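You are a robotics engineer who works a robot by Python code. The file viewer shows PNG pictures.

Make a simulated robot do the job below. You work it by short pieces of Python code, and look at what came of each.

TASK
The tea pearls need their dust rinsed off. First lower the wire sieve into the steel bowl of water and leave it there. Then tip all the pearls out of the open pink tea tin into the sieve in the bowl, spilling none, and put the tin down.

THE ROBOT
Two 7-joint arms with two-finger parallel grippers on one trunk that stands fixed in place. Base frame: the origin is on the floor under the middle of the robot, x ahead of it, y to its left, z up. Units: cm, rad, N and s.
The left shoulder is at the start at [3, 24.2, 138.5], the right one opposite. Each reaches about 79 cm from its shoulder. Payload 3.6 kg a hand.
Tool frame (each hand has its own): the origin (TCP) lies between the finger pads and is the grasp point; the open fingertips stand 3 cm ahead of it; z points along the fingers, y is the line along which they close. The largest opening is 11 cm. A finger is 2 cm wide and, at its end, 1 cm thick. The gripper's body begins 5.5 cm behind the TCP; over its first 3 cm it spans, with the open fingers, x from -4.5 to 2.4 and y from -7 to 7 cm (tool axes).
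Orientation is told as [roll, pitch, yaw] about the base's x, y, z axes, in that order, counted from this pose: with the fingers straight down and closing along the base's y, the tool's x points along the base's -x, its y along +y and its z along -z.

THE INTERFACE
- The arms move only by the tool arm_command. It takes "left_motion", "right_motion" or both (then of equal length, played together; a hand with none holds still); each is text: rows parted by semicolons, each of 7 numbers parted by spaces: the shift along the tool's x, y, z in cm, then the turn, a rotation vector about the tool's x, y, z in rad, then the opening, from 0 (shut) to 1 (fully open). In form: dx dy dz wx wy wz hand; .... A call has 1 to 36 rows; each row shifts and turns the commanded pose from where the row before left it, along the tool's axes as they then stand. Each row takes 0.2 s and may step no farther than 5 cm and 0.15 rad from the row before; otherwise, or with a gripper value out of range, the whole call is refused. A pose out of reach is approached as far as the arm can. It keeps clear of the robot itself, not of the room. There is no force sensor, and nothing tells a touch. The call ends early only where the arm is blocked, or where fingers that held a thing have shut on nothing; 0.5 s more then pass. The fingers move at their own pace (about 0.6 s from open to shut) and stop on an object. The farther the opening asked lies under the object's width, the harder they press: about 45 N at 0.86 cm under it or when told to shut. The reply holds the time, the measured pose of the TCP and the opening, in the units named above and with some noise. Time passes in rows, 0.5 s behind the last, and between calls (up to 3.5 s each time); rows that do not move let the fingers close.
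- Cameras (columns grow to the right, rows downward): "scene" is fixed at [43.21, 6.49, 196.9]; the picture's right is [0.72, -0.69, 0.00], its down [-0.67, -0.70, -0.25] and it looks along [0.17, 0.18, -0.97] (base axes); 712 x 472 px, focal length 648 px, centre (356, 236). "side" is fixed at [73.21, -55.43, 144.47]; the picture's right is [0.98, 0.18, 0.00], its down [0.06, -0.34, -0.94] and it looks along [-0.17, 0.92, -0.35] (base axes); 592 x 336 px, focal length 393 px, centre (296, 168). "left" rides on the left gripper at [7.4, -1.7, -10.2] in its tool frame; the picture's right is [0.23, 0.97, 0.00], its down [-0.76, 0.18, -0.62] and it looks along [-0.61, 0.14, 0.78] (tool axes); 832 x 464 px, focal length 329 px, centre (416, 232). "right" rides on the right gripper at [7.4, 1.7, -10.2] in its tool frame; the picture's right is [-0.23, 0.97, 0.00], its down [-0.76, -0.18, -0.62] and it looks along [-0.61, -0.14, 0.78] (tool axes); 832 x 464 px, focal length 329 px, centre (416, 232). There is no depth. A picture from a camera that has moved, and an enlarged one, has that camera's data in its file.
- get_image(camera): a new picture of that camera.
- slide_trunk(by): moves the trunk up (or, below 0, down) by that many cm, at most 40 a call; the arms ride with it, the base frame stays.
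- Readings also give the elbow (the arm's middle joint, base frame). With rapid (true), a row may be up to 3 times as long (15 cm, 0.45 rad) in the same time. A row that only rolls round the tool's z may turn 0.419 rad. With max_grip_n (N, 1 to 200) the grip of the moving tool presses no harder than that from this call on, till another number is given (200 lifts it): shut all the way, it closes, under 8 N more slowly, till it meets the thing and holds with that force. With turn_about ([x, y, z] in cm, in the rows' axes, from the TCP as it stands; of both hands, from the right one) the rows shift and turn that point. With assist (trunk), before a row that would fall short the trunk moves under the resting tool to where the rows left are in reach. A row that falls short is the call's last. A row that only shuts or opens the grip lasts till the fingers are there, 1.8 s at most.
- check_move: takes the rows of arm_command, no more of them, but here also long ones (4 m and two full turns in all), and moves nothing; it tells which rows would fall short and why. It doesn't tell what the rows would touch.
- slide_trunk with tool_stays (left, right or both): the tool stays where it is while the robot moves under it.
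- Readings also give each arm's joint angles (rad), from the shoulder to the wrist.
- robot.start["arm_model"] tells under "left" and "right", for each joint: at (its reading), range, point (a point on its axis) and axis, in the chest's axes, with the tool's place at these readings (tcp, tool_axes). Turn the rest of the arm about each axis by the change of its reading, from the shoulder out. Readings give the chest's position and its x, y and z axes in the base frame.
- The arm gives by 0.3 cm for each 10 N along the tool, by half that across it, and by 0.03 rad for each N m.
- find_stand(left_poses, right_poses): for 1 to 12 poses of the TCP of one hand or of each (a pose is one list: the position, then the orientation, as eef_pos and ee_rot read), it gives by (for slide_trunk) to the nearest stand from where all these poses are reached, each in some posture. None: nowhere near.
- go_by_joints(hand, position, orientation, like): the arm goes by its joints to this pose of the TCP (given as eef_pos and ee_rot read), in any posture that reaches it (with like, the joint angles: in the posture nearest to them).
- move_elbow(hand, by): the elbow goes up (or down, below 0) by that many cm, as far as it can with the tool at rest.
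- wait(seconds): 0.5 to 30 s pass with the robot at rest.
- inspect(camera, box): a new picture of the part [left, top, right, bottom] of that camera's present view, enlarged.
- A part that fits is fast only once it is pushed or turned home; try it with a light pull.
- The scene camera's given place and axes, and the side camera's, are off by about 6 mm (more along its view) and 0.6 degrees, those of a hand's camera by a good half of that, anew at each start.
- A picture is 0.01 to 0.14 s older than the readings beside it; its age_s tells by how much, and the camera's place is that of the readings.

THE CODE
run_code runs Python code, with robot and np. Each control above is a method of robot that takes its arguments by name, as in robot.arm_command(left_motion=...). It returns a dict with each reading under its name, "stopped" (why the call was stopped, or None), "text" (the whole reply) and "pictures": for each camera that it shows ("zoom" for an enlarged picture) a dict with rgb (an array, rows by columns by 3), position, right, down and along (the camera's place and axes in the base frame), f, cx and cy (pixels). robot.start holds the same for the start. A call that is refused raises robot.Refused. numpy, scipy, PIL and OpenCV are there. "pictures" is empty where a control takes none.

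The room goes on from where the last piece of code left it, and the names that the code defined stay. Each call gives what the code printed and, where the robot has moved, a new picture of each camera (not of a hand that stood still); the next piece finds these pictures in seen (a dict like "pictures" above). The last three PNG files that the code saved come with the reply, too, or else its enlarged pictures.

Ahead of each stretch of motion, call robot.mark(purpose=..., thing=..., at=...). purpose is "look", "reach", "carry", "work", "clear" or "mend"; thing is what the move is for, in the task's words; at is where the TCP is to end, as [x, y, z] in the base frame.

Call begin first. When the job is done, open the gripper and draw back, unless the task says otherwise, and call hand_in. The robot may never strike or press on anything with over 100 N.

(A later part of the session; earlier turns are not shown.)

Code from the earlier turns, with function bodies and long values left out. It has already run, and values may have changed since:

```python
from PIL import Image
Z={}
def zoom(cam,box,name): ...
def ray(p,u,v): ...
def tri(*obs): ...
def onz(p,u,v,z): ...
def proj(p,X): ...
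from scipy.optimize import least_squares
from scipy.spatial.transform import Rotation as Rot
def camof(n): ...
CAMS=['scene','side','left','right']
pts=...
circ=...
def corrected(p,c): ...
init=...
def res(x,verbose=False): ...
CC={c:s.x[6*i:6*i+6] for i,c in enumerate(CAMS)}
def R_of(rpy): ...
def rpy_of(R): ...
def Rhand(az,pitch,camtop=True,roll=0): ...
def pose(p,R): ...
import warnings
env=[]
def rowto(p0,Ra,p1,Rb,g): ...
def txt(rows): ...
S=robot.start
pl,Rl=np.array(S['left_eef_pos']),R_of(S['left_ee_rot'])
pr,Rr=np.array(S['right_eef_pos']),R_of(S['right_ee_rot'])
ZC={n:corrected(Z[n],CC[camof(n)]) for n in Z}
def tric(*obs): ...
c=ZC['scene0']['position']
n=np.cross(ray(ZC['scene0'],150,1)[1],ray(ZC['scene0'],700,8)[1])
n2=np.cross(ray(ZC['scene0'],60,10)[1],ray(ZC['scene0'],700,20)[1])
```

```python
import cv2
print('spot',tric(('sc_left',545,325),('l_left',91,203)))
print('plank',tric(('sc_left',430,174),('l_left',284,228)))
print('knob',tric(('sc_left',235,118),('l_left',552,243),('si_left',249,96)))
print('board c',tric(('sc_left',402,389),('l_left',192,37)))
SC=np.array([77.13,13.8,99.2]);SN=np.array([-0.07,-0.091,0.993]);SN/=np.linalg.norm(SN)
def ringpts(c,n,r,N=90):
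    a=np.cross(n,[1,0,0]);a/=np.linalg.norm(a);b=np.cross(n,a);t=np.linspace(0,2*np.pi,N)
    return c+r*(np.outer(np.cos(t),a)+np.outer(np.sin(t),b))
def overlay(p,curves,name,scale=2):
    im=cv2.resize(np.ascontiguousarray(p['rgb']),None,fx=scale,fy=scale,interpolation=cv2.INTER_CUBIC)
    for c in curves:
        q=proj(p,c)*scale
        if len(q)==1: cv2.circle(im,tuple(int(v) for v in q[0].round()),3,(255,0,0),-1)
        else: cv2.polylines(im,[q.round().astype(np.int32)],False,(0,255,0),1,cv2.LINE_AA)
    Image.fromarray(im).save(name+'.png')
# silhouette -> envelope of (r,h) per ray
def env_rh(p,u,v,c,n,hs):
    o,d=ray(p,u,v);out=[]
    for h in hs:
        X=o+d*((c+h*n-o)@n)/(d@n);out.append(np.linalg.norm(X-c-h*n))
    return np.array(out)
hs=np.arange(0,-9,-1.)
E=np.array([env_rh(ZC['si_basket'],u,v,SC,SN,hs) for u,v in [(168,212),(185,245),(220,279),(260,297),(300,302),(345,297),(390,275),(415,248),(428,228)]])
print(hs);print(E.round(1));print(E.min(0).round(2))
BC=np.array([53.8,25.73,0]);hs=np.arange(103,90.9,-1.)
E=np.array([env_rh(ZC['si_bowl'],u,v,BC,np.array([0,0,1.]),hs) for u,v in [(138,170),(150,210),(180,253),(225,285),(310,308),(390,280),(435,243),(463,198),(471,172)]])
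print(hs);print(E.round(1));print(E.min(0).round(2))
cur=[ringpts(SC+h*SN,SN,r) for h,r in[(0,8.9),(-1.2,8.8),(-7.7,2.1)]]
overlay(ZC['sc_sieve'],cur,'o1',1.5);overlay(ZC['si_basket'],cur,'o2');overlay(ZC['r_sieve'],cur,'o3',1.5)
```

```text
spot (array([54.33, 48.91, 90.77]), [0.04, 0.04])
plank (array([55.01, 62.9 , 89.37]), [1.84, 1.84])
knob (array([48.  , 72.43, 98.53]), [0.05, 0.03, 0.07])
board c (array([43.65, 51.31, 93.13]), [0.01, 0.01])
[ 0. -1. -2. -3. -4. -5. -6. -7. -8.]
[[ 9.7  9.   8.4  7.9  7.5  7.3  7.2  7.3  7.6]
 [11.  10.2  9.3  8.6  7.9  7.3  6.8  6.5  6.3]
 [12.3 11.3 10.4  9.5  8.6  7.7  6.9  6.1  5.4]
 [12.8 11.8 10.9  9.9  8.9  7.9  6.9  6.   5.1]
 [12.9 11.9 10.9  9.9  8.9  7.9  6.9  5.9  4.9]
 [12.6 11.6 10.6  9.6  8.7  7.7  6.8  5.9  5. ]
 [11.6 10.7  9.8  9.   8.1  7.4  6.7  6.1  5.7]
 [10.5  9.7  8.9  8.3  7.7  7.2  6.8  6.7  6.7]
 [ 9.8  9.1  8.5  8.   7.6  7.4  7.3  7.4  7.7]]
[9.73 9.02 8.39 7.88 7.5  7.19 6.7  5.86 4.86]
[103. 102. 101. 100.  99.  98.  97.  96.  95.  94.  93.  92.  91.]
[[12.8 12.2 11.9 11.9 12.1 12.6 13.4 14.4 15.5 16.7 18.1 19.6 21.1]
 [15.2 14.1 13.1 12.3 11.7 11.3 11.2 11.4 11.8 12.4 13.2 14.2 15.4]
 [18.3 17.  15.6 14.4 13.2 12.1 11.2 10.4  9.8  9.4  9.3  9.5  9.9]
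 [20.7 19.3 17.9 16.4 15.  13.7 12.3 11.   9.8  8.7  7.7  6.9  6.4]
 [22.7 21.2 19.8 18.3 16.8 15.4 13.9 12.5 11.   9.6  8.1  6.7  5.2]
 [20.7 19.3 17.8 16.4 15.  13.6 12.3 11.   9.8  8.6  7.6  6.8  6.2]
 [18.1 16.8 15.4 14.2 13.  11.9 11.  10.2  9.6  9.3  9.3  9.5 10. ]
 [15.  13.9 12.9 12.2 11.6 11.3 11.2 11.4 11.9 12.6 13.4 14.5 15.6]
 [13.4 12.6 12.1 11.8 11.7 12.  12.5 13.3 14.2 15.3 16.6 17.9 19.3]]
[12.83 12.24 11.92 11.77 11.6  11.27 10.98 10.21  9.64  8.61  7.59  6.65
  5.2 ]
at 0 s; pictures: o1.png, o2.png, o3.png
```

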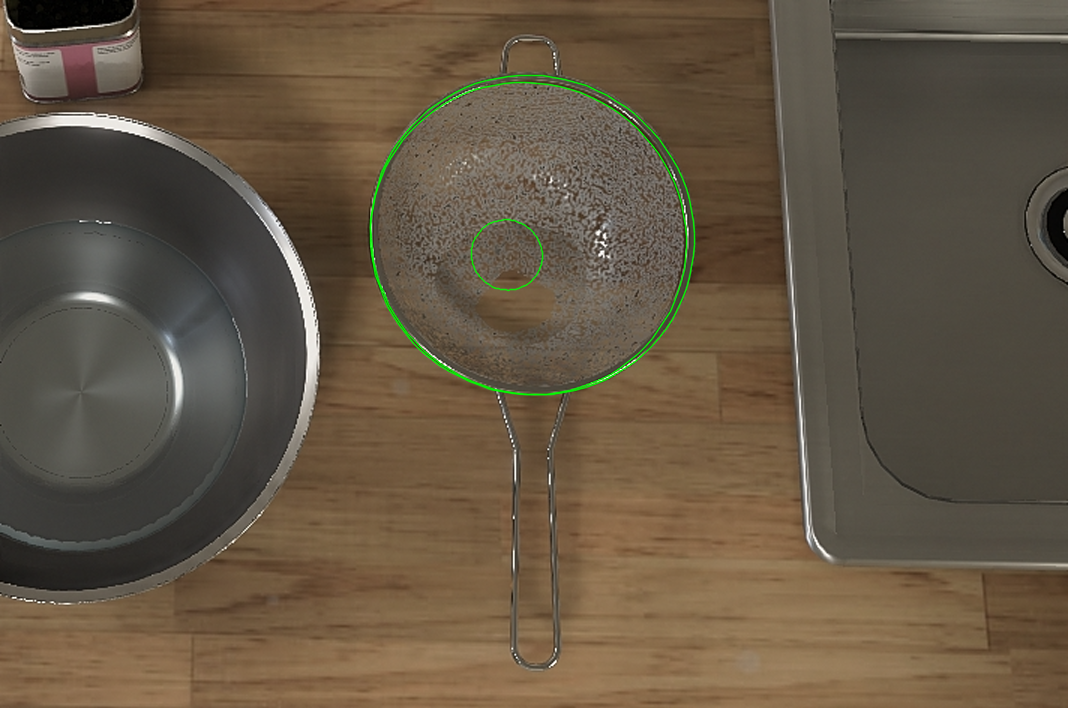

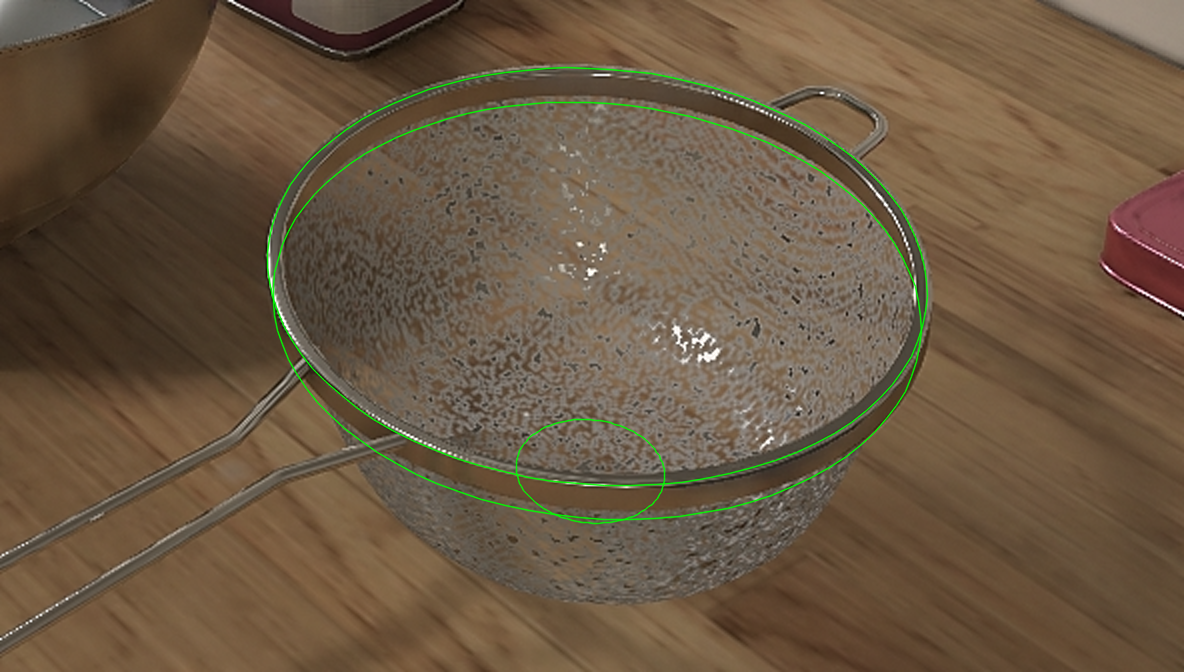

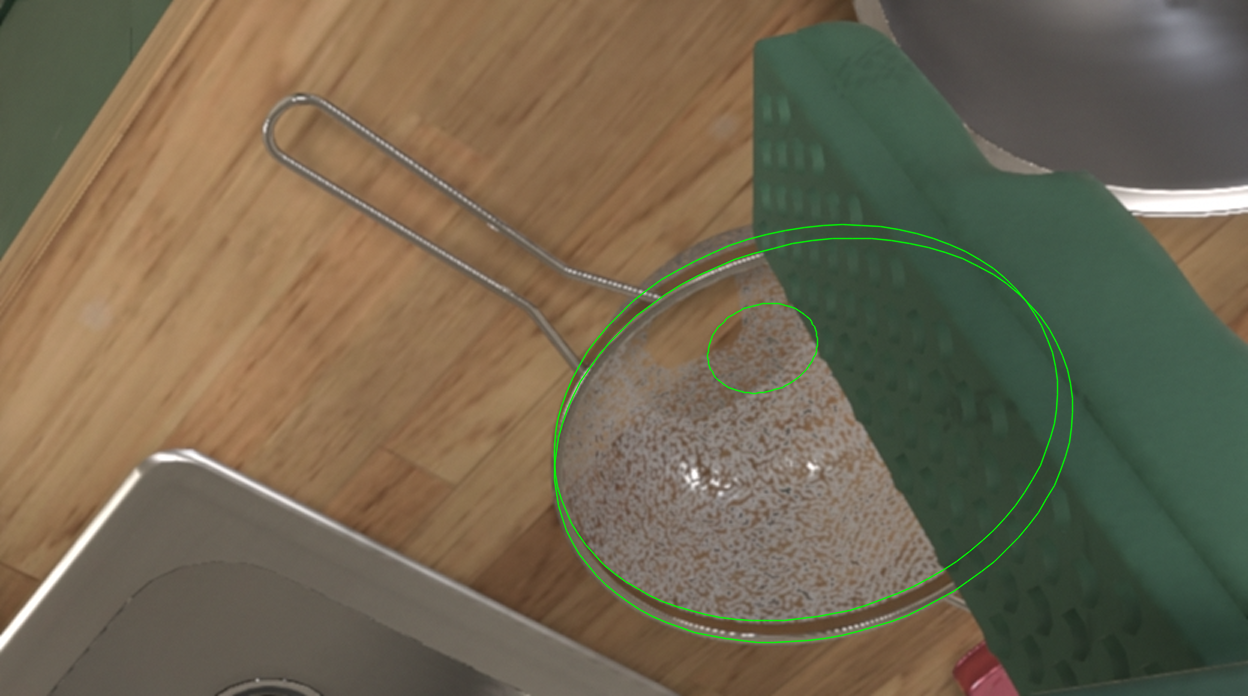

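```python
AM=robot.start['arm_model']
def chest_for(by):
    x=np.interp(-by,[0,10,20,30,40],[1.11,2.7,5.3,8.9,14.0]);a=np.arcsin(x/39.)
    return np.array([x,0,138.63+by]),Rot.from_euler('y',a).as_matrix()
def chest_of(r): return np.array(r['chest position']),np.array(r['chest axes']).T
def rodr(a,t):
    K=np.array([[0,-a[2],a[1]],[a[2],0,-a[0]],[-a[1],a[0],0]]);return np.eye(3)+np.sin(t)*K+(1-np.cos(t))*K@K
AMN={h:{k:np.array(v,float) for k,v in AM[h].items()} for h in AM}
for h in AMN: AMN[h]['axis']/=np.linalg.norm(AMN[h]['axis'],axis=1)[:,None]
def fk(h,q,ch):
    m=AMN[h];R=ch[1].copy();t=ch[0].copy();P=[];A=[]
    for i in range(7):
        P.append(R@m['point'][i]+t);A.append(R@m['axis'][i])
        Ri=rodr(m['axis'][i],q[i]-m['at'][i]);t=t+R@(m['point'][i]-Ri@m['point'][i]);R=R@Ri
    return R@m['tcp']+t,R@m['tool_axes'].T,np.array(P),np.array(A)
def ik(h,p,R,q,ch,elbz=None,it=60,lim=True):
    q=np.array(q,float);lo,hi=AMN[h]['range'].T
    for k in range(it):
        t,Rt,P,A=fk(h,q,ch)
        e=np.r_[(p-t)/30,Rot.from_matrix(R@Rt.T).as_rotvec()]
        J=np.r_[np.cross(A,t-P).T/30,A.T]
        if elbz is not None:
            je=np.cross(A,P[3]-P)[:,2]/30;je[3:]=0;J=np.r_[J,[je]];e=np.r_[e,(elbz-P[3,2])/30]
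        if np.linalg.norm(e)<1e-4: break
        dq=J.T@np.linalg.solve(J@J.T+1e-4*np.eye(len(e)),e)
        if lim:
            bad=((q+dq>hi)&(q>hi-1e-6))|((q+dq<lo)&(q<lo+1e-6))
            if bad.any():
                J=J*(~bad);dq=J.T@np.linalg.solve(J@J.T+1e-4*np.eye(len(e)),e)
        q+=dq*min(1,0.4/(np.abs(dq).max()+1e-9))
        if lim: q=np.clip(q,lo,hi)
    return q,np.linalg.norm(e),P
def allik(h,p,R,ch,elbz,n=50):
    lo,hi=AMN[h]['range'].T;out=[];rs=np.random.RandomState(0)
    for i in range(n):
        q,e,P=ik(h,np.array(p,float),R,rs.uniform(lo,hi),ch,elbz,40)
        if e<1e-3 and not any(np.abs(q-o[0]).max()<.05 for o in out): out.append((q,P[3]))
    return out
for h in('left','right'):
    t,R,P,A=fk(h,S[h+'_joint angles'],chest_of(S));print(t.round(2),rpy_of(R).round(3),P[3].round(1),P[5].round(1))
np.set_printoptions(suppress=True,linewidth=160)
ch=chest_for(-30)
for nm,h,p,R in [('sieve top','right',[65.5,2.2,97.4],Rhand(45,43,True)),('sieve bot','right',[65.5,2.2,97.4],Rhand(45,43,False)),
                 ('rel top','right',[42,14,105],Rhand(45,68,True)),('rel bot','right',[42,14,105],Rhand(45,68,False)),
                 ('tin','left',[68.7,41.9,98],Rhand(-38.2,28,True)),('pour','left',[55,30,110],Rhand(-20,20,True,130))]:
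    print(nm)
    for ez in (112,120):
        for q,e in allik(h,p,R,ch,ez): print('  ',q.round(2),e.round(1))
p=zoom('scene',[283,92,350,152],'sc_tin2')
Image.fromarray((255*np.clip(p['rgb']/255.*3,0,1)**.6).astype(np.uint8)).save('sc_tin2.png')
p=Z['l_tin'];Image.fromarray((255*np.clip(p['rgb']/255.*2,0,1)**.6).astype(np.uint8)).save('l_tin2.png')
```

```text
[ 38.91  40.77 141.68] [-0.    -0.     0.001] [ 11.3  48.5 156.5] [ 38.9  40.8 160.7]
[ 43.67  -3.88 136.44] [-0.    -0.001  0.001] [ 30.3 -29.5 153.2] [ 43.6  -3.9 155.4]
sieve top
   [ 1.94  0.36 -1.7   1.5  -2.04  0.87  0.29] [ 40.8 -32.4 112. ]
   [ 1.94  0.36 -1.7   1.5   1.56 -0.87 -2.39] [ 40.8 -32.4 112. ]
   [ 2.24  0.25 -2.15  1.5  -1.64  0.48  0.46] [ 39.3 -29.5 120. ]
   [ 2.24  0.25 -2.15  1.5   1.75 -0.48 -2.44] [ 39.3 -29.5 120. ]
sieve bot
   [ 1.94  0.36 -1.7   1.5  -2.04  0.87 -2.85] [ 40.8 -32.4 112. ]
   [ 1.94  0.36 -1.7   1.5   1.56 -0.87  0.75] [ 40.8 -32.4 112. ]
   [ 2.24  0.25 -2.15  1.5  -1.64  0.48 -2.69] [ 39.3 -29.5 120. ]
   [ 2.24  0.25 -2.15  1.5   1.75 -0.48  0.7 ] [ 39.3 -29.5 120. ]
rel top
   [ 1.89 -0.12 -1.18  1.67 -2.52  2.14  0.22] [ 41.2 -17.6 112. ]
   [ 1.89 -0.12 -1.18  1.67  2.11 -2.14 -1.44] [ 41.2 -17.6 112. ]
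   [ 2.18 -0.05 -1.45  1.67 -2.01  1.69  0.47] [ 39.5 -19.8 120. ]
   [ 2.18 -0.05 -1.45  1.67  2.15 -1.69 -1.64] [ 39.5 -19.7 120. ]
rel bot
   [ 1.89 -0.12 -1.18  1.67 -2.52  2.14 -2.92] [ 41.2 -17.6 112. ]
   [ 1.89 -0.13 -1.18  1.67  2.11 -2.14  1.71] [ 41.2 -17.6 112. ]
   [ 2.18 -0.05 -1.45  1.67 -2.01  1.69 -2.67] [ 39.5 -19.7 120. ]
   [ 2.18 -0.05 -1.45  1.67  2.15 -1.69  1.5 ] [ 39.5 -19.7 120. ]
tin
   [-1.02  2.05  1.    1.2  -0.5   0.76 -1.44] [ 27.1  50.7 112. ]
   [ 2.12  1.09 -2.14  1.2  -0.5   0.76 -1.44] [ 27.1  50.7 112. ]
   [ 1.95  0.01  1.85  1.2  -0.06 -2.1   1.99] [ 41.7  27.3 112. ]
   [ 1.95  0.01  1.85  1.2   1.65  2.1  -2.59] [ 41.7  27.3 112. ]
   [-0.68  2.38  0.11  1.2   0.55  0.88 -2.11] [ 30.6  45.3 120. ]
   [ 2.28  0.22  2.42  1.2  -0.89 -1.59  1.54] [ 38.5  32.9 120. ]
   [ 2.28  0.22  2.42  1.2   1.31  1.59 -2.55] [ 38.5  32.9 120. ]
   [-0.68  2.38  0.11  1.2  -2.13 -0.88  1.5 ] [ 30.6  45.3 120. ]
pour
   [-0.53  1.71  1.02  2.26 -2.28  0.77 -1.67] [ 16.5  54.7 112. ]
   [-0.53  1.71  1.02  2.26  1.26 -0.77  1.87] [ 16.5  54.7 112. ]
   [ 2.61  1.44 -2.12  2.26 -2.28  0.77 -1.67] [ 16.5  54.7 112. ]
   [ 2.61  1.44 -2.12  2.26  1.26 -0.77  1.87] [ 16.5  54.7 112. ]
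   [ 0.12  1.95  0.22  2.26 -2.37  0.47 -1.26] [ 14.9  52.9 120. ]
   [ 0.13  1.95  0.22  2.26  1.01 -0.47  2.12] [ 14.9  52.9 120. ]
sc_tin2 {'position': array([ 43.21,   6.49, 196.9 ]), 'right': array([ 0.7231, -0.6908,  0.    ]), 'down': array([-0.6684, -0.6997, -0.2522]), 'along': array([ 0.1742,  0.1823, -0.9677]), 'f': 5100.8, 'cx': 666.7, 'cy': 1132.8, 'age_s': 0.075, 'rgb': (472, 712, 3)}
at 0 s; pictures: sc_tin2.png, l_tin2.png
```

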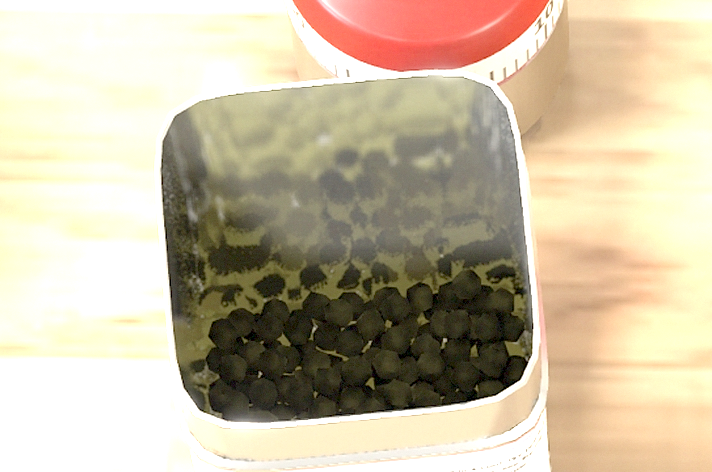

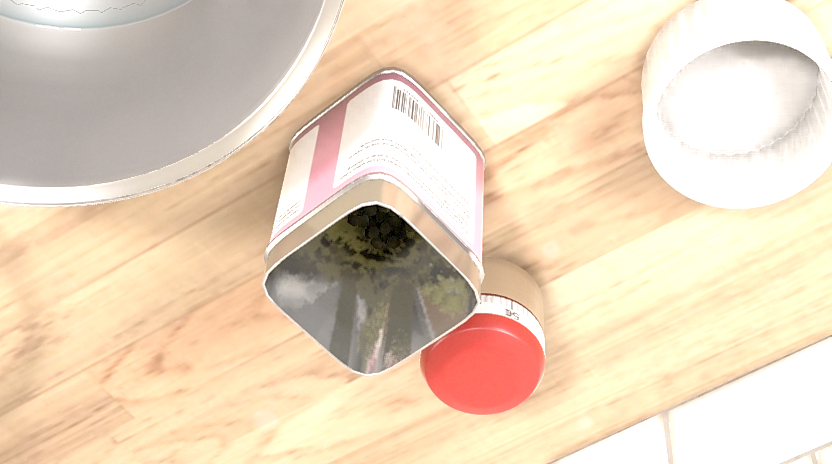

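```python
for h,p0,Rr0 in(('left',pl,Rl),('right',pr,Rr)):
    q=np.array(S[h+'_joint angles'])
    for by in np.arange(0,-29,-2.):
        q,e,P=ik(h,p0+[0,0,by],Rr0,q,chest_for(by))
        if by%14==0: print(h,by,q.round(2),round(e,4),P[3].round(1))
```

```text
left 0.0 [-0.28  2.2   0.52  1.63  2.86 -2.04  1.04] 0.0 [ 11.4  48.5 156.5]
left -14.0 [-0.07  2.16  0.44  1.73  2.86 -2.06  1.08] 0.0507 [ 10.2  47.9 144.5]
left -28.0 [ 0.42  2.43 -0.11  1.88  2.86 -1.64  0.69] 0.0808 [ 10.8  50.3 127.5]
right 0.0 [ 2.1   0.26 -1.73  1.47 -1.72  1.95 -2.6 ] 0.0 [ 30.4 -29.3 153.1]
right -14.0 [ 2.17  0.29 -1.69  1.58 -1.73  1.96 -2.52] 0.0 [ 32.7 -30.4 139. ]
right -28.0 [ 2.28  0.34 -1.6   1.75 -1.74  1.98 -2.37] 0.0 [ 36.9 -31.7 124.6]
at 0 s; pictures: none, as the robot has not moved
```

```python
robot.mark(purpose='reach',thing='wire sieve',at=[65.5,2.2,97.4])
S=robot.slide_trunk(by=-22)
print(S['text'])
```

```text
time_s: 3.2
left_eef_pos: [42.72, 41.02, 115.67]
left_ee_rot: [0.0, 0.101, 0.002]
left_opening: 11.0
left_joint angles: [-0.213, 2.149, 0.545, 1.686, 2.857, -2.084, 1.098]
left_elbow: [17.2, 49.48, 132.25]
right_eef_pos: [43.52, -3.8, 114.33]
right_ee_rot: [-0.001, -0.001, 0.004]
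right_opening: 10.99
right_joint angles: [2.293, 0.318, -1.703, 1.682, -1.656, 1.904, -2.428]
right_elbow: [34.07, -31.06, 131.86]
trunk travel left (down, up): [-27.9, 48.4]
chest position: [6.14, -0.01, 116.63]
chest axes: [[0.986, 0.0, -0.1665], [0.0, 1.0, -0.0001], [0.1665, 0.0001, 0.986]]
the left hand was carried 3.8 cm aside
at 3 s; pictures: scene, right, left, side
```

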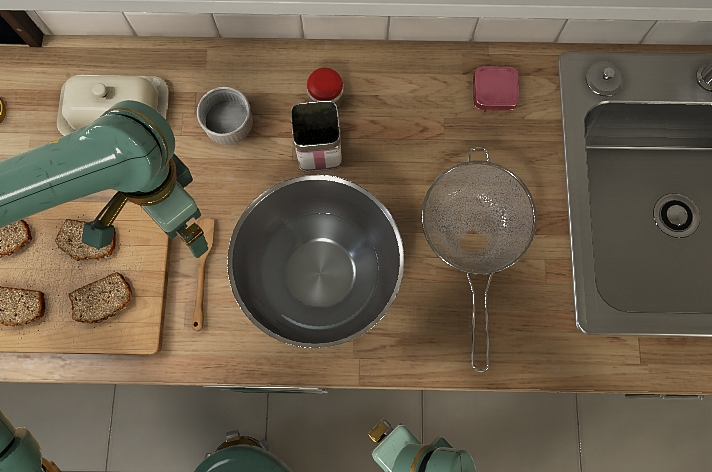

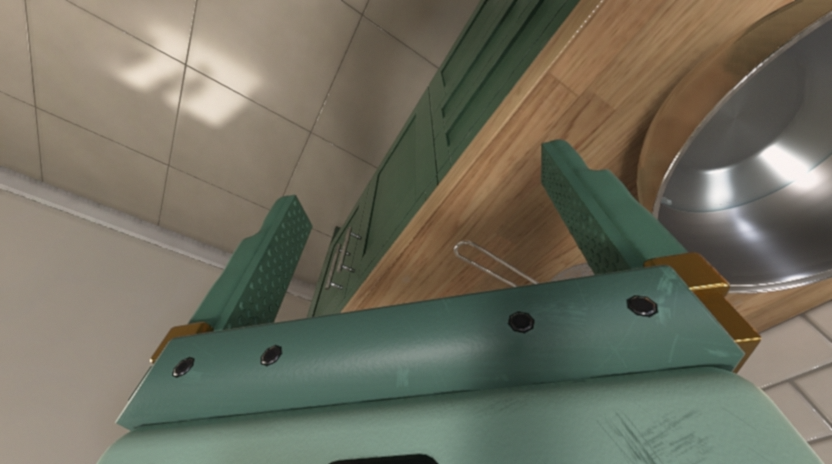

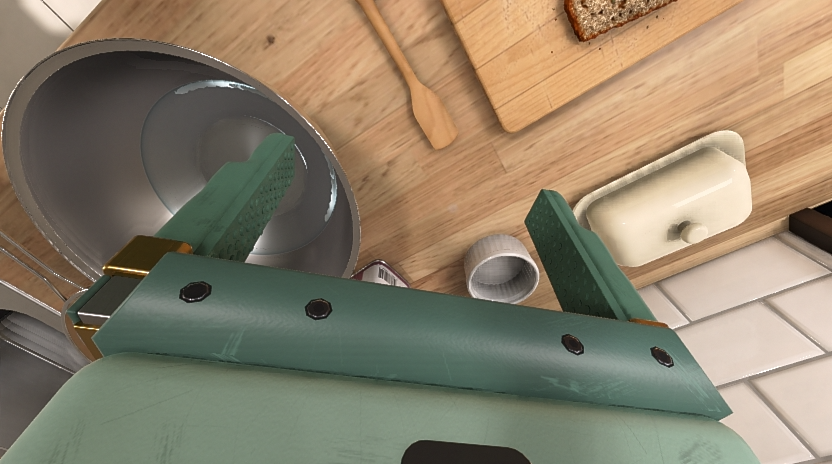

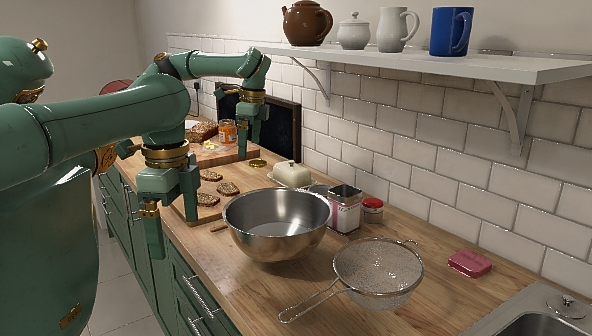

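```python
def cur(h): return np.array(S[h+'_eef_pos']),R_of(S[h+'_ee_rot'])
def rows_from(p0,Ra,poses):
    rows=[]
    for p,R,g in poses:
        rows.append(rowto(p0,Ra,p,R,g));p0,Ra=np.array(p),R
    return rows
def stats(rows):
    a=np.array(rows);return len(a),np.linalg.norm(a[:,:3],axis=1).max().round(2),np.linalg.norm(a[:,3:6],axis=1).max().round(3)
def ease(N,a=0.2,b=None):
    b=a if b is None else b
    t=(np.arange(N)+.5)/N;v=np.minimum(1,np.minimum(t/max(a,1e-6),(1-t)/max(b,1e-6)));return np.cumsum(v)/v.sum()
def slerp(Ra,Rb,s): return Ra@Rot.from_rotvec(s*Rot.from_matrix(Ra.T@Rb).as_rotvec()).as_matrix()
def bez(P,s):
    P=[np.array(p,float) for p in P]
    while len(P)>1: P=[(1-s)*a+s*b for a,b in zip(P[:-1],P[1:])]
    return P[0]
def go(h,poses,check=False,**kw):
    global S
    rows=rows_from(*cur(h),poses);print(stats(rows))
    if check: print(robot.check_move(**{h+'_motion':txt(rows)})['text']);return
    r=robot.arm_command(**{h+'_motion':txt(rows)},**kw);S={**S,**r};print(r['text'],r['stopped'])
def zc(cam,box,name):
    r=robot.inspect(camera=cam,box=box);p=r['pictures']['zoom'];Z[name]=p
    ZC[name]=corrected(p,CC[cam]) if cam in('scene','side') else p
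    Image.fromarray(p['rgb']).save(name+'.png');return ZC[name]
Z['left1']=seen['left'];Z['right1']=seen['right'];S1=dict(S)
p0,Ra=cur('right');Rg=Rhand(45,45);G=np.array([65.3,2.0,97.3]);pre=G-8*Rg[:,2]+[0,0,1.5]
path=[(bez([p0,p0+[8,0,0],pre-4*Rg[:,2],pre],s),slerp(Ra,Rg,s),1-0.45*s) for s in ease(21,0.15)]
go('right',path,check=True)
zc('scene',[400,135,560,385],'sc_sieve2');zc('side',[260,220,440,330],'si_sieve2');
```

```text
(21, np.float64(1.35), np.float64(0.136))
every row is in reach
at 3 s; pictures: scene, side, sc_sieve2.png, si_sieve2.png
```

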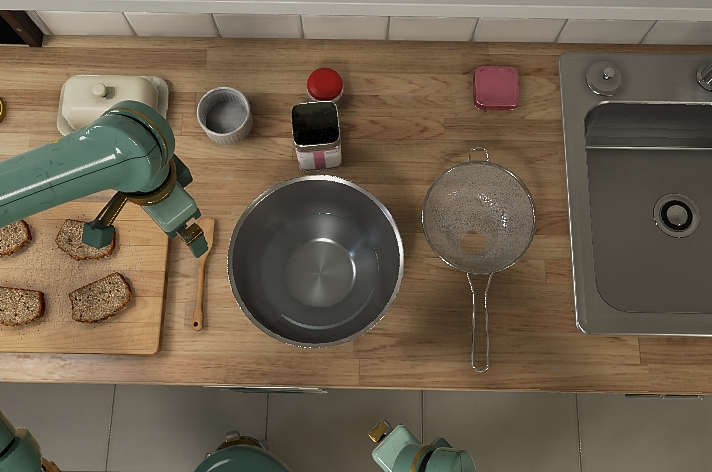

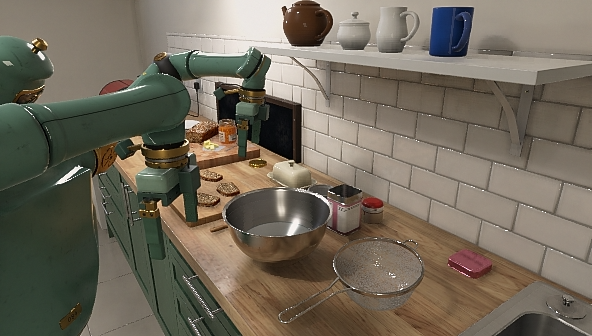

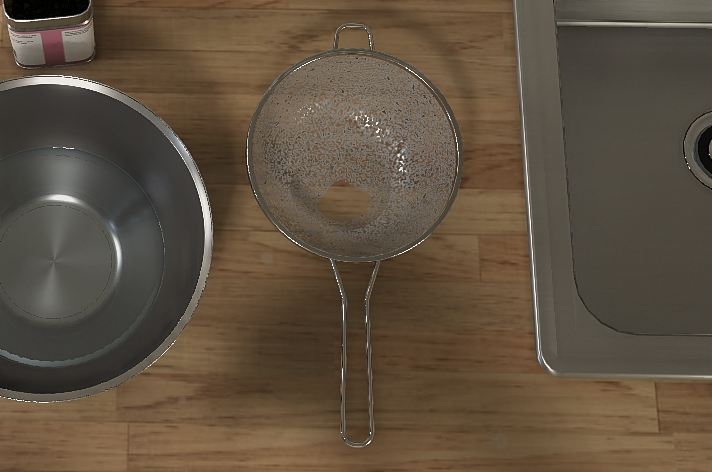

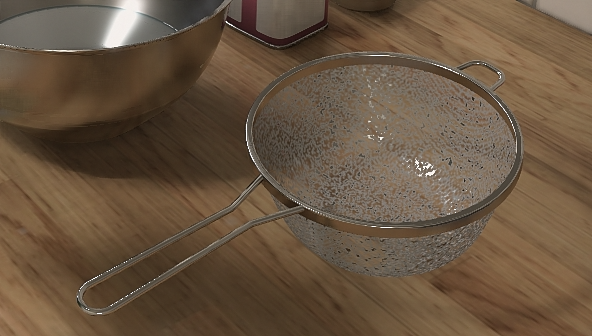

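```python
robot.mark(purpose='reach',thing='wire sieve',at=[65.3,2.0,97.3])
go('right',path)
```

```text
(21, np.float64(1.35), np.float64(0.136))
time_s: 8.0
left_eef_pos: [42.87, 40.91, 115.47]
left_ee_rot: [0.0, 0.102, 0.002]
left_opening: 11.0
left_joint angles: [-0.215, 2.149, 0.545, 1.686, 2.857, -2.082, 1.098]
left_elbow: [17.2, 49.48, 132.25]
right_eef_pos: [61.33, -2.03, 104.49]
right_ee_rot: [-0.001, 0.784, -2.36]
right_opening: 6.17
right_joint angles: [1.707, 0.487, -1.477, 1.618, -2.19, 1.077, 0.148]
right_elbow: [37.17, -36.32, 115.72]
right joints allow a turn about the tool's z of: [3.316, -3.316]
trunk travel left (down, up): [-27.9, 48.4]
chest position: [6.06, 0.06, 116.54]
chest axes: [[0.9859, 0.0, -0.1672], [0.0, 1.0, 0.0], [0.1672, 0.0, 0.9859]] None
at 8 s; pictures: scene, right, side
```

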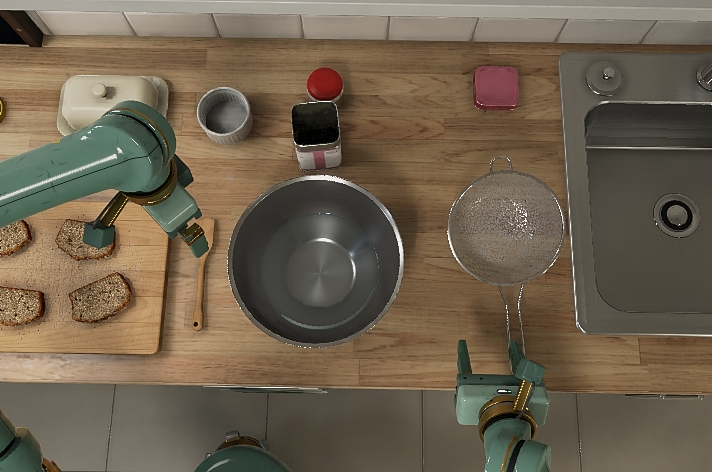

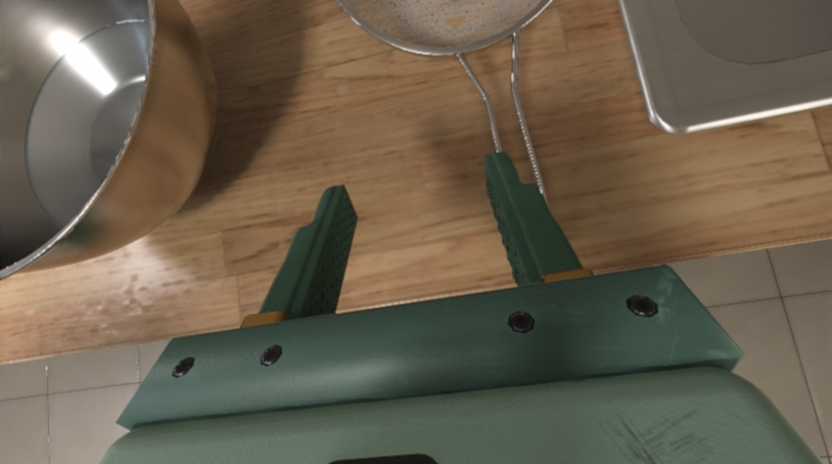

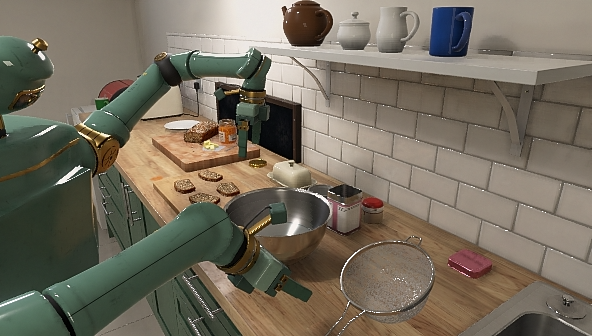

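```python
Z['right2']=ZC['right2']=seen['right'];S2=dict(S)
zc('scene',[425,145,590,385],'sc_sieve3');zc('side',[300,226,450,336],'si_sieve3');zc('right',[320,0,680,240],'r_sieve3');
```

```text
at 10 s; pictures: sc_sieve3.png, si_sieve3.png, r_sieve3.png
```

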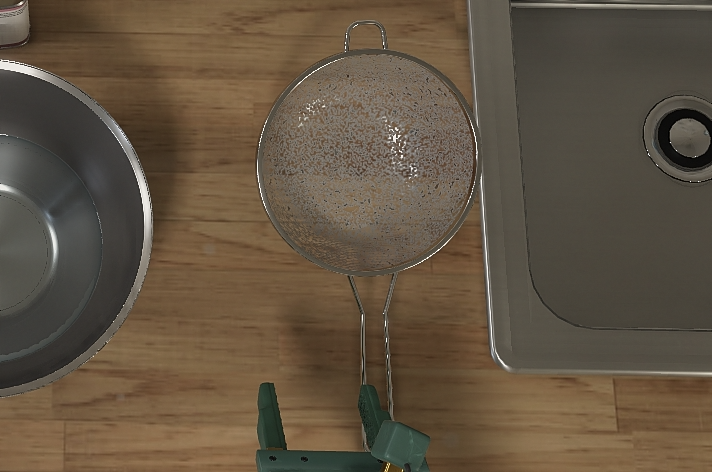

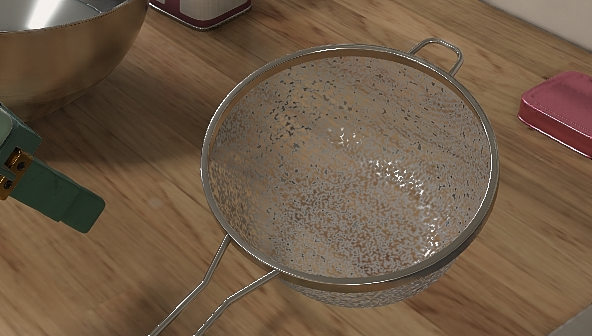

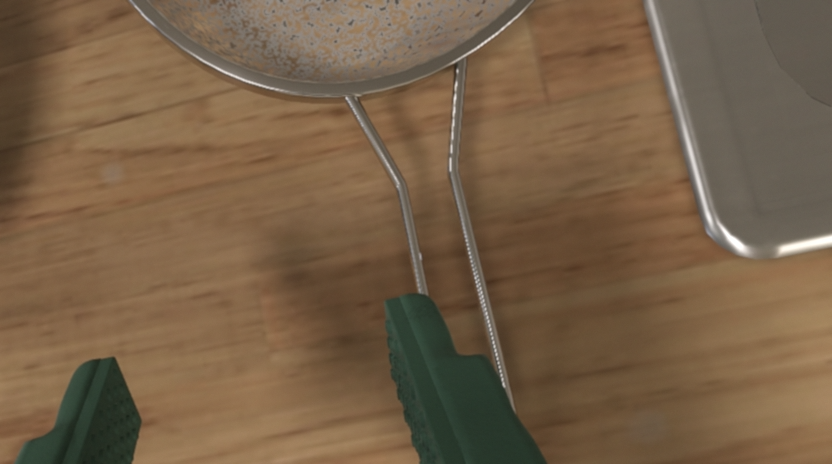

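```python
K={}
K['rootL']=tric(('sc_sieve3',349,275),('si_sieve3',228,237),('r_sieve3',351,97))
K['rootR']=tric(('sc_sieve3',396,273),('si_sieve3',277,273),('r_sieve3',461,60))
K['kinkL']=tric(('sc_sieve3',363,314),('si_sieve3',206,281),('r_sieve3',402,186))
K['kinkR']=tric(('sc_sieve3',386,313),('si_sieve3',229,300),('r_sieve3',453,171))
K['ear']=tric(('sc_sieve3',366,22),('si_sieve3',446,43))
K['sink']=tric(('sc_sieve3',499,365),('r_sieve3',722,245))
K['spot']=tric(('sc_sieve3',451,438),('r_sieve3',651,425))
for k in K: print(k,K[k])
def fit_circle(obs,x0,r=None,tilt=True):
    def f(x):
        n=np.array([x[3],x[4],1.]) if tilt else np.array([0,0,1.]);n/=np.linalg.norm(n);out=[]
        for nm,L in obs.items():
            for u,v in L:
                c,d=ray(ZC[nm],u,v);Y=c+d*((x[:3]-c)@n)/(d@n);w=Y-x[:3];e=np.linalg.norm(w)-(r or x[5]);w/=np.linalg.norm(w)
                m=np.cross(np.cross(n,w),d);m/=np.linalg.norm(m);out.append(e*abs(m@w))
        return out
    s=least_squares(f,x0);n=np.array([s.x[3],s.x[4],1]);n/=np.linalg.norm(n)
    print('c',s.x[:3].round(2),'n',n.round(3),'tilt',np.degrees(np.arccos(n[2])).round(1),'az',np.degrees(np.arctan2(n[1],n[0])).round(1),'r',round(r or s.x[5],2),'rms',np.std(s.fun).round(3));return s.x[:3],n
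SC,SN=fit_circle({'sc_sieve3':[(256,165),(479,162),(367,49),(370,277),(289,82),(446,82),(290,245),(447,243)],
 'si_sieve3':[(202,170),(499,170),(352,44),(350,285),(245,81),(460,84),(245,252)],
 'r_sieve3':[(320,97),(200,61),(500,35),(420,77),(150,20)]},[79,10,99,-.2,-.2,8.9])
a=Z['si_sieve3']['rgb'].astype(float);b=zc('side',[300,226,450,336],'si_sieve4')['rgb'].astype(float);print(np.abs(a-b).mean())
```

```text
rootL (array([72.74,  3.6 , 96.55]), [0.21, 0.16, 0.33])
rootR (array([75.61,  1.16, 96.44]), [0.16, 0.13, 0.27])
kinkL (array([71.53,  0.65, 95.62]), [0.21, 0.21, 0.39])
kinkR (array([72.91, -0.53, 95.52]), [0.19, 0.2, 0.37])
ear (array([ 86.1 ,  16.58, 103.82]), [0.09, 0.09])
sink (array([ 78.01, -10.21,  90.36]), [0.12, 0.12])
spot (array([ 69.8 , -11.01,  93.26]), [0.29, 0.29])
c [79.44  8.76 99.65] n [-0.203 -0.306  0.93 ] tilt 21.5 az -123.6 r 9.0 rms 0.167
0.800348898005148
at 10 s; pictures: si_sieve4.png
```

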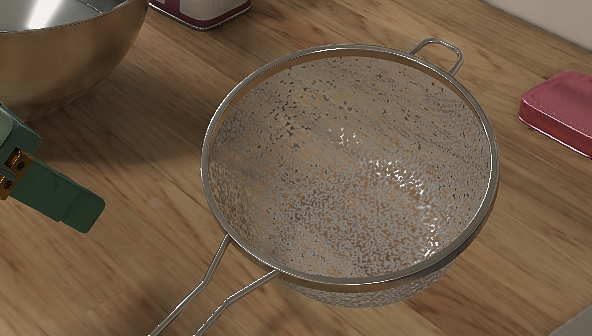

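```python
zc('scene',[445,325,555,400],'sc_fing');zc('side',[255,250,355,336],'si_fing');zc('right',[0,0,400,290],'r_bowl2');
```

```text
at 10 s; pictures: sc_fing.png, si_fing.png, r_bowl2.png
```

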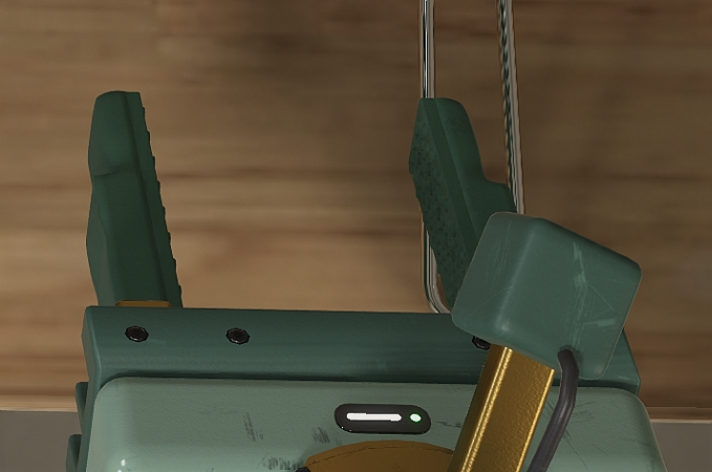

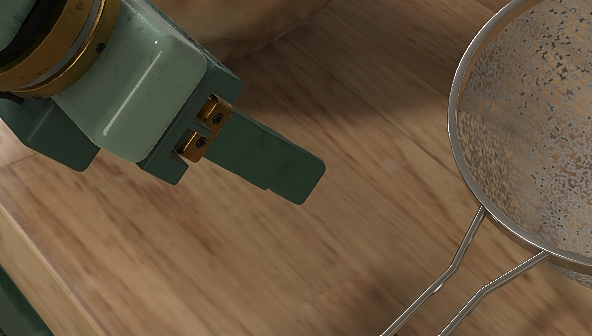

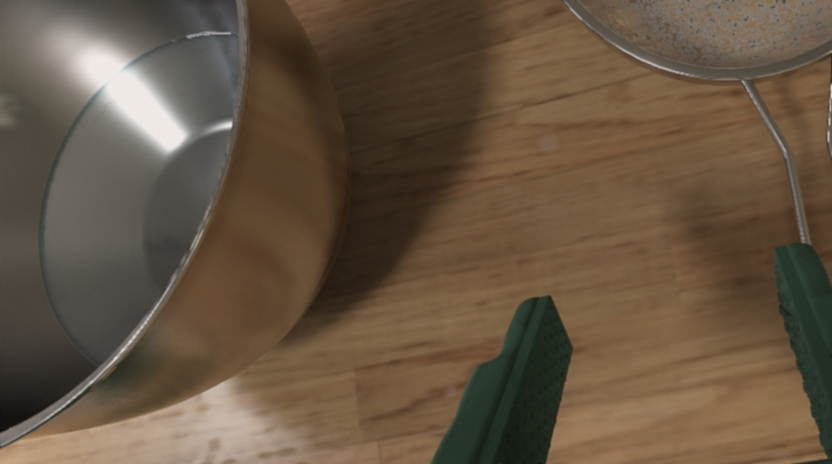

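```python
def corrected(p,c):
    B=np.c_[p['right'],p['down'],p['along']];B2=B@Rot.from_rotvec(c[3:]).as_matrix()
    q=dict(p);q['position']=np.array(p['position'])+B@c[:3];q['right'],q['down'],q['along']=B2.T;return q
pts.pop('sink',None);pts.pop('bowlc',None);circ.pop('bottom',None)
pts.update({
'spotA':[('sc_sieve',498,441),('l_sieve',170,115),('r_sieve',65,209),('r_sieve3',651,425)],
'spotB':[('sc_sieve',267,258),('r_sieve',482,85),('r_sieve3',112,173),('si_fing',391,163)],
'spotC':[('sc_left',545,325),('l_left',91,203),('left1',438,214)],
'knot':[('l_bowl',497,17),('left1',270.5,38.5)],
'knob':[('sc_left',235,118),('l_left',552,243),('si_left',249,96),('left1',694,233)],
'rootL2':[('sc_sieve3',349,275),('si_sieve3',228,237),('r_sieve3',351,97)],
'rootR2':[('sc_sieve3',396,273),('si_sieve3',277,273),('r_sieve3',461,60)],
'kinkL2':[('sc_sieve3',363,314),('si_sieve3',206,281),('r_sieve3',402,186)],
'kinkR2':[('sc_sieve3',386,313),('si_sieve3',229,300),('r_sieve3',453,171)],
'ear2':[('sc_sieve3',366,22),('si_sieve3',446,43)],
'fL':[('sc_fing',140,92),('r_sieve3',115,357)],
'fR':[('sc_fing',419,98),('r_sieve3',385,299)],
'fRo':[('sc_fing',460,101),('r_sieve3',428,294),('si_fing',327,164)],
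'scr1':[('sc_fing',136,333),('right2',183,367)],
'scr2':[('sc_fing',238,335.5),('right2',271.5,355.5)],
'bodyR':[('sc_fing',620,319),('right2',671,265),('si_fing',245,84)][1:],
'bodyL':[('sc_fing',86,306),('right2',172,338)],
})
circ['rim']['left1']=[(2,135),(125,38),(361,235),(30,68),(270,85),(330,155),(25,210)]
circ['rim']['r_bowl2']=[(249,30),(236,150),(200,245),(150,327),(70,403)]
circ['water']['r_bowl2']=[(40,230),(220,32),(80,113),(60,320)]
circ['srim2']={'sc_sieve3':[(256,165),(479,162),(367,49),(370,277),(289,82),(446,82),(290,245),(447,243)],
 'si_sieve3':[(202,170),(499,170),(352,44),(350,285),(245,81),(460,84),(245,252)],
 'r_sieve3':[(320,97),(200,61),(500,35),(420,77),(150,20)]}
init['srim2']=[79.4,8.8,99.6,8.9]
p2,R2=np.array(S2['right_eef_pos']),R_of(S2['right_ee_rot'])
known={'fL':([0.95,-3.085,3],[.12,.1,.12]),'fR':([0.95,3.085,3],[.12,.1,.12]),'fRo':([0.9,4.05,3],[.15,.15,.15]),'bodyR':([2.4,6,-5.5],[.3,5,.3]),'bodyL':([2.4,-6,-5.5],[.3,5,.3])}
def BA():
    global CC,ZC,X,CI
    pn=list(pts);cn=list(circ);x0=[0]*24
    for k in pn: x0+=list(tri(*pts[k])[0])
    for k in cn: x0+=init[k]+([-.2,-.3] if k=='srim2' else [0,0])
    X={};CI={}
    def res(x,verbose=False):
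        C={c:x[6*i:6*i+6] for i,c in enumerate(CAMS)};r=[]
        for c in CAMS:
            s=1 if c in('scene','side') else .55
            r+=list(C[c][:3]/(np.array([.45,.45,.8])*s))+list(C[c][3:]/(0.007*s))
        cache={}
        def cam(n):
            if n not in cache: cache[n]=corrected(Z[n],C[camof(n)])
            return cache[n]
        o=24
        for k in pn:
            Y=X[k]=x[o:o+3].copy();o+=3;rr=[]
            for n,u,v in pts[k]:
                c,d=ray(cam(n),u,v);e=(Y-c)-d*((Y-c)@d);r+=list(e/0.1);rr.append(round(float(np.linalg.norm(e)),2))
            if k in known: r+=list((R2.T@(Y-p2)-known[k][0])/known[k][1])
            if verbose: print(k,Y.round(2),rr,(R2.T@(Y-p2)).round(2) if k in known or k[:3]=='scr' else '')
        zs=np.array([X[k][2] for k in('spotA','spotB','spotC','knot')]);r+=list((zs-zs.mean())/.05)
        for k in cn:
            Y0=x[o:o+3];R=x[o+3];nrm=np.array([x[o+4],x[o+5],1.]);nrm/=np.linalg.norm(nrm);rr=[]
            if not k.startswith('srim'): r+=list(x[o+4:o+6]/.002)
            o+=6
            for n,L in circ[k].items():
                for u,v in L:
                    c,d=ray(cam(n),u,v);Y=c+d*((Y0-c)@nrm)/(d@nrm)
                    e=np.linalg.norm(Y-Y0)-R; w=(Y-Y0)/np.linalg.norm(Y-Y0); m=np.cross(np.cross(nrm,w),d);m/=np.linalg.norm(m)
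                    e*=abs(m@w);r.append(e/0.08);rr.append(e)
            CI[k]=(Y0.copy(),R,nrm)
            if verbose: print(k,Y0.round(2),round(R,2),nrm.round(3),np.round(np.std(rr),3))
        if verbose: print({c:C[c].round(4) for c in C})
        return np.array(r)
    s=least_squares(res,np.array(x0,float),max_nfev=8);res(s.x,True)
    CC={c:s.x[6*i:6*i+6] for i,c in enumerate(CAMS)};ZC={n:corrected(Z[n],CC[camof(n)]) for n in Z}
BA()
```

```text
hend [60.63 -2.99 96.57] [0.04, 0.02, 0.17, 0.14] 
rootL [69.72  8.77 98.02] [0.06, 0.08, 0.09, 0.05] 
rootR [72.37  6.09 97.85] [0.05, 0.02, 0.05, 0.01] 
kinkL [68.2   5.82 97.64] [0.09, 0.03, 0.05, 0.05] 
kinkR [69.49  4.57 97.64] [0.06, 0.07, 0.08, 0.05] 
ear [ 84.87  21.4  100.19] [0.03, 0.02, 0.03] 
timer [76.23 48.2  96.6 ] [0.18, 0.07, 0.15] 
tFR [ 69.19  37.19 102.18] [0.24, 0.04, 0.16, 0.2] 
tFL [ 64.06  41.16 102.14] [0.11, 0.1, 0.08, 0.12] 
tBL [ 68.01  46.29 102.08] [0.08, 0.02, 0.1, 0.16] 
tBR [ 73.17  42.22 102.08] [0.06, 0.11, 0.11, 0.12] 
tFRb [69.14 36.95 91.  ] [0.06, 0.08, 0.1] 
spotA [ 70.33 -11.51  91.28] [0.05, 0.08, 0.1, 0.13] 
spotB [67.51 12.87 91.27] [0.1, 0.09, 0.04, 0.11] 
spotC [54.4  47.94 91.33] [0.37, 0.74, 1.1] 
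knot [40.69 27.11 91.29] [0.16, 0.17] 
knob [47.87 72.11 98.22] [0.02, 0.04, 0.08, 0.1] 
rootL2 [72.77  3.56 96.5 ] [0.05, 0.06, 0.04] 
rootR2 [75.67  1.13 96.37] [0.06, 0.05, 0.1] 
kinkL2 [71.6   0.62 95.5 ] [0.03, 0.05, 0.07] 
kinkR2 [72.99 -0.56 95.4 ] [0.07, 0.05, 0.09] 
ear2 [ 86.1   16.41 103.66] [0.09, 0.09] 
fL [ 61.15   2.13 103.03] [0.02, 0.02] [ 0.95 -3.07  3.01]
fR [ 65.59  -2.3  103.07] [0.04, 0.08] [1.   3.2  3.01]
fRo [ 66.22  -3.01 103.11] [0.02, 0.06, 0.06] [1.   4.14 2.94]
scr1 [ 56.14  -0.82 110.6 ] [0.02, 0.02] [ 2.31 -4.52 -6.32]
scr2 [ 57.62  -2.3  110.62] [0.02, 0.02] [ 2.32 -2.43 -6.33]
bodyR [ 63.65  -7.57 110.05] [0.01, 0.02] [ 2.33  5.57 -5.54]
bodyL [ 55.9    0.22 109.95] [0.01, 0.02] [ 2.25 -5.43 -5.46]
rim [ 53.75  25.59 103.3 ] 12.99 [-0.001  0.     1.   ] 0.081
rimin [ 53.78  25.51 103.01] 12.27 [-0. -0.  1.] 0.038
water [53.82 25.51 94.85] 9.49 [-0.  0.  1.] 0.041
srim [77.14 13.59 99.05] 8.92 [-0.072 -0.088  0.994] 0.087
srim2 [79.49  8.64 99.61] 8.96 [-0.191 -0.291  0.937] 0.076
{'scene': array([ 0.0212, -0.4675,  0.8917, -0.0044,  0.0037,  0.0004]), 'side': array([-0.0232, -0.3123, -0.7277, -0.0043, -0.0054,  0.0013]), 'left': array([ 0.1589, -0.1849,  0.1357,  0.0017, -0.0049, -0.0032]), 'right': array([-0.1023, -0.2367, -0.124 , -0.0015, -0.0013, -0.0058])}
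at 10 s; pictures: none, as the robot has not moved
```

```python
pts['spotC']=pts['spotC'][:2]
BA()
SC,_,SN=CI['srim2']
mid=(X['kinkL2']+X['kinkR2'])/2
es=mid-X['ear2'];es/=np.linalg.norm(es);print(es,np.degrees(np.arctan2(-es[1],-es[0])),np.degrees(np.arcsin(es[2])),es@SN)
es=es-SN*(es@SN);es/=np.linalg.norm(es);RS=np.c_[es,np.cross(SN,es),SN]
for k in('rootL2','rootR2','kinkL2','kinkR2','ear2'): print(k,(RS.T@(X[k]-SC)).round(2))
print('end',SC+23.5*es,'lat',RS[:,1])
def sieve_curves(SC,RS):
    H=np.array([[8.7,-1.9,-.15],[11.9,-.92,-.15],[22.4,-1.2,-.15],[23.2,-.85,-.15],[23.55,0,-.15],[23.2,.85,-.15],[22.4,1.2,-.15],[11.9,.92,-.15],[8.7,1.9,-.15]])
    E=np.array([[-8.8,-1.5,0],[-10.5,-1.3,0],[-11,-.7,0],[-11,.7,0],[-10.5,1.3,0],[-8.8,1.5,0]])
    return [ringpts(SC,RS[:,2],8.93),SC+H@RS.T,SC+E@RS.T]
overlay(ZC['sc_fing'],sieve_curves(SC,RS),'o1',1.5);overlay(ZC['si_sieve3'],sieve_curves(SC,RS),'o2');overlay(ZC['r_sieve3'],sieve_curves(SC,RS),'o3',1.5)
```

```text
hend [60.63 -2.96 96.5 ] [0.03, 0.0, 0.16, 0.14] 
rootL [69.75  8.78 97.98] [0.05, 0.07, 0.09, 0.04] 
rootR [72.4   6.11 97.8 ] [0.05, 0.02, 0.05, 0.02] 
kinkL [68.22  5.83 97.6 ] [0.08, 0.03, 0.06, 0.04] 
kinkR [69.52  4.59 97.59] [0.06, 0.06, 0.07, 0.05] 
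ear [ 84.95  21.41 100.16] [0.04, 0.02, 0.03] 
timer [76.32 48.28 96.64] [0.18, 0.06, 0.14] 
tFR [ 69.26  37.22 102.23] [0.23, 0.04, 0.14, 0.19] 
tFL [ 64.13  41.2  102.21] [0.11, 0.1, 0.09, 0.11] 
tBL [ 68.1   46.34 102.15] [0.08, 0.02, 0.12, 0.17] 
tBR [ 73.26  42.25 102.13] [0.04, 0.11, 0.1, 0.12] 
tFRb [69.2  37.04 91.02] [0.04, 0.08, 0.09] 
spotA [ 70.42 -11.56  90.99] [0.09, 0.07, 0.06, 0.14] 
spotB [67.59 13.   91.  ] [0.04, 0.1, 0.03, 0.08] 
spotC [54.25 48.65 90.98] [0.09, 0.08] 
knot [40.78 27.   90.99] [0.09, 0.09] 
knob [47.98 72.27 98.36] [0.05, 0.02, 0.06, 0.04] 
rootL2 [72.8   3.57 96.45] [0.04, 0.07, 0.04] 
rootR2 [75.7   1.13 96.32] [0.05, 0.06, 0.1] 
kinkL2 [71.62  0.63 95.45] [0.02, 0.05, 0.06] 
kinkR2 [73.01 -0.56 95.34] [0.06, 0.04, 0.08] 
ear2 [ 86.18  16.4  103.64] [0.09, 0.09] 
fL [ 61.16   2.13 103.04] [0.04, 0.02] [ 0.96 -3.07  3.01]
fR [ 65.59  -2.31 103.07] [0.06, 0.07] [1.   3.21 3.  ]
fRo [ 66.23  -3.02 103.09] [0.04, 0.05, 0.05] [0.98 4.15 2.95]
scr1 [ 56.17  -0.86 110.69] [0.01, 0.01] [ 2.37 -4.48 -6.39]
scr2 [ 57.63  -2.33 110.73] [0.01, 0.01] [ 2.4  -2.39 -6.42]
bodyR [ 63.65  -7.61 110.03] [0.0, 0.01] [ 2.3   5.59 -5.54]
bodyL [ 55.92   0.19 110.03] [0.01, 0.01] [ 2.3  -5.39 -5.52]
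rim [ 53.79  25.56 103.4 ] 12.98 [-0.    -0.001  1.   ] 0.073
rimin [ 53.81  25.54 103.08] 12.28 [-0. -0.  1.] 0.032
water [53.85 25.58 94.89] 9.5 [-0. -0.  1.] 0.041
srim [77.19 13.6  99.02] 8.93 [-0.071 -0.09   0.993] 0.086
srim2 [79.54  8.64 99.57] 8.97 [-0.189 -0.294  0.937] 0.077
{'scene': array([ 0.4689, -0.3186,  0.7227, -0.0023, -0.0007,  0.002 ]), 'side': array([-0.0595, -0.1969, -0.9001, -0.0024, -0.0043,  0.0027]), 'left': array([-0.1026, -0.015 ,  0.012 ,  0.0023, -0.0006,  0.0004]), 'right': array([-0.1161, -0.2089, -0.1605, -0.0005, -0.0015, -0.0035])}
[-0.60328003 -0.71223946 -0.35884282] 49.7347819922021 -21.029146362154687 -0.012698904104232094
rootL2 [ 8.8  -1.86 -0.15]
rootR2 [ 8.83  1.93 -0.11]
kinkL2 [11.97 -0.87 -0.01]
kinkR2 [12.01  0.96 -0.02]
ear2 [-10.98   0.04   0.28]
end [65.30786091 -8.18285695 91.415158  ] lat [ 0.77293463 -0.63302711 -0.04299692]
at 10 s; pictures: o1.png, o2.png, o3.png
```

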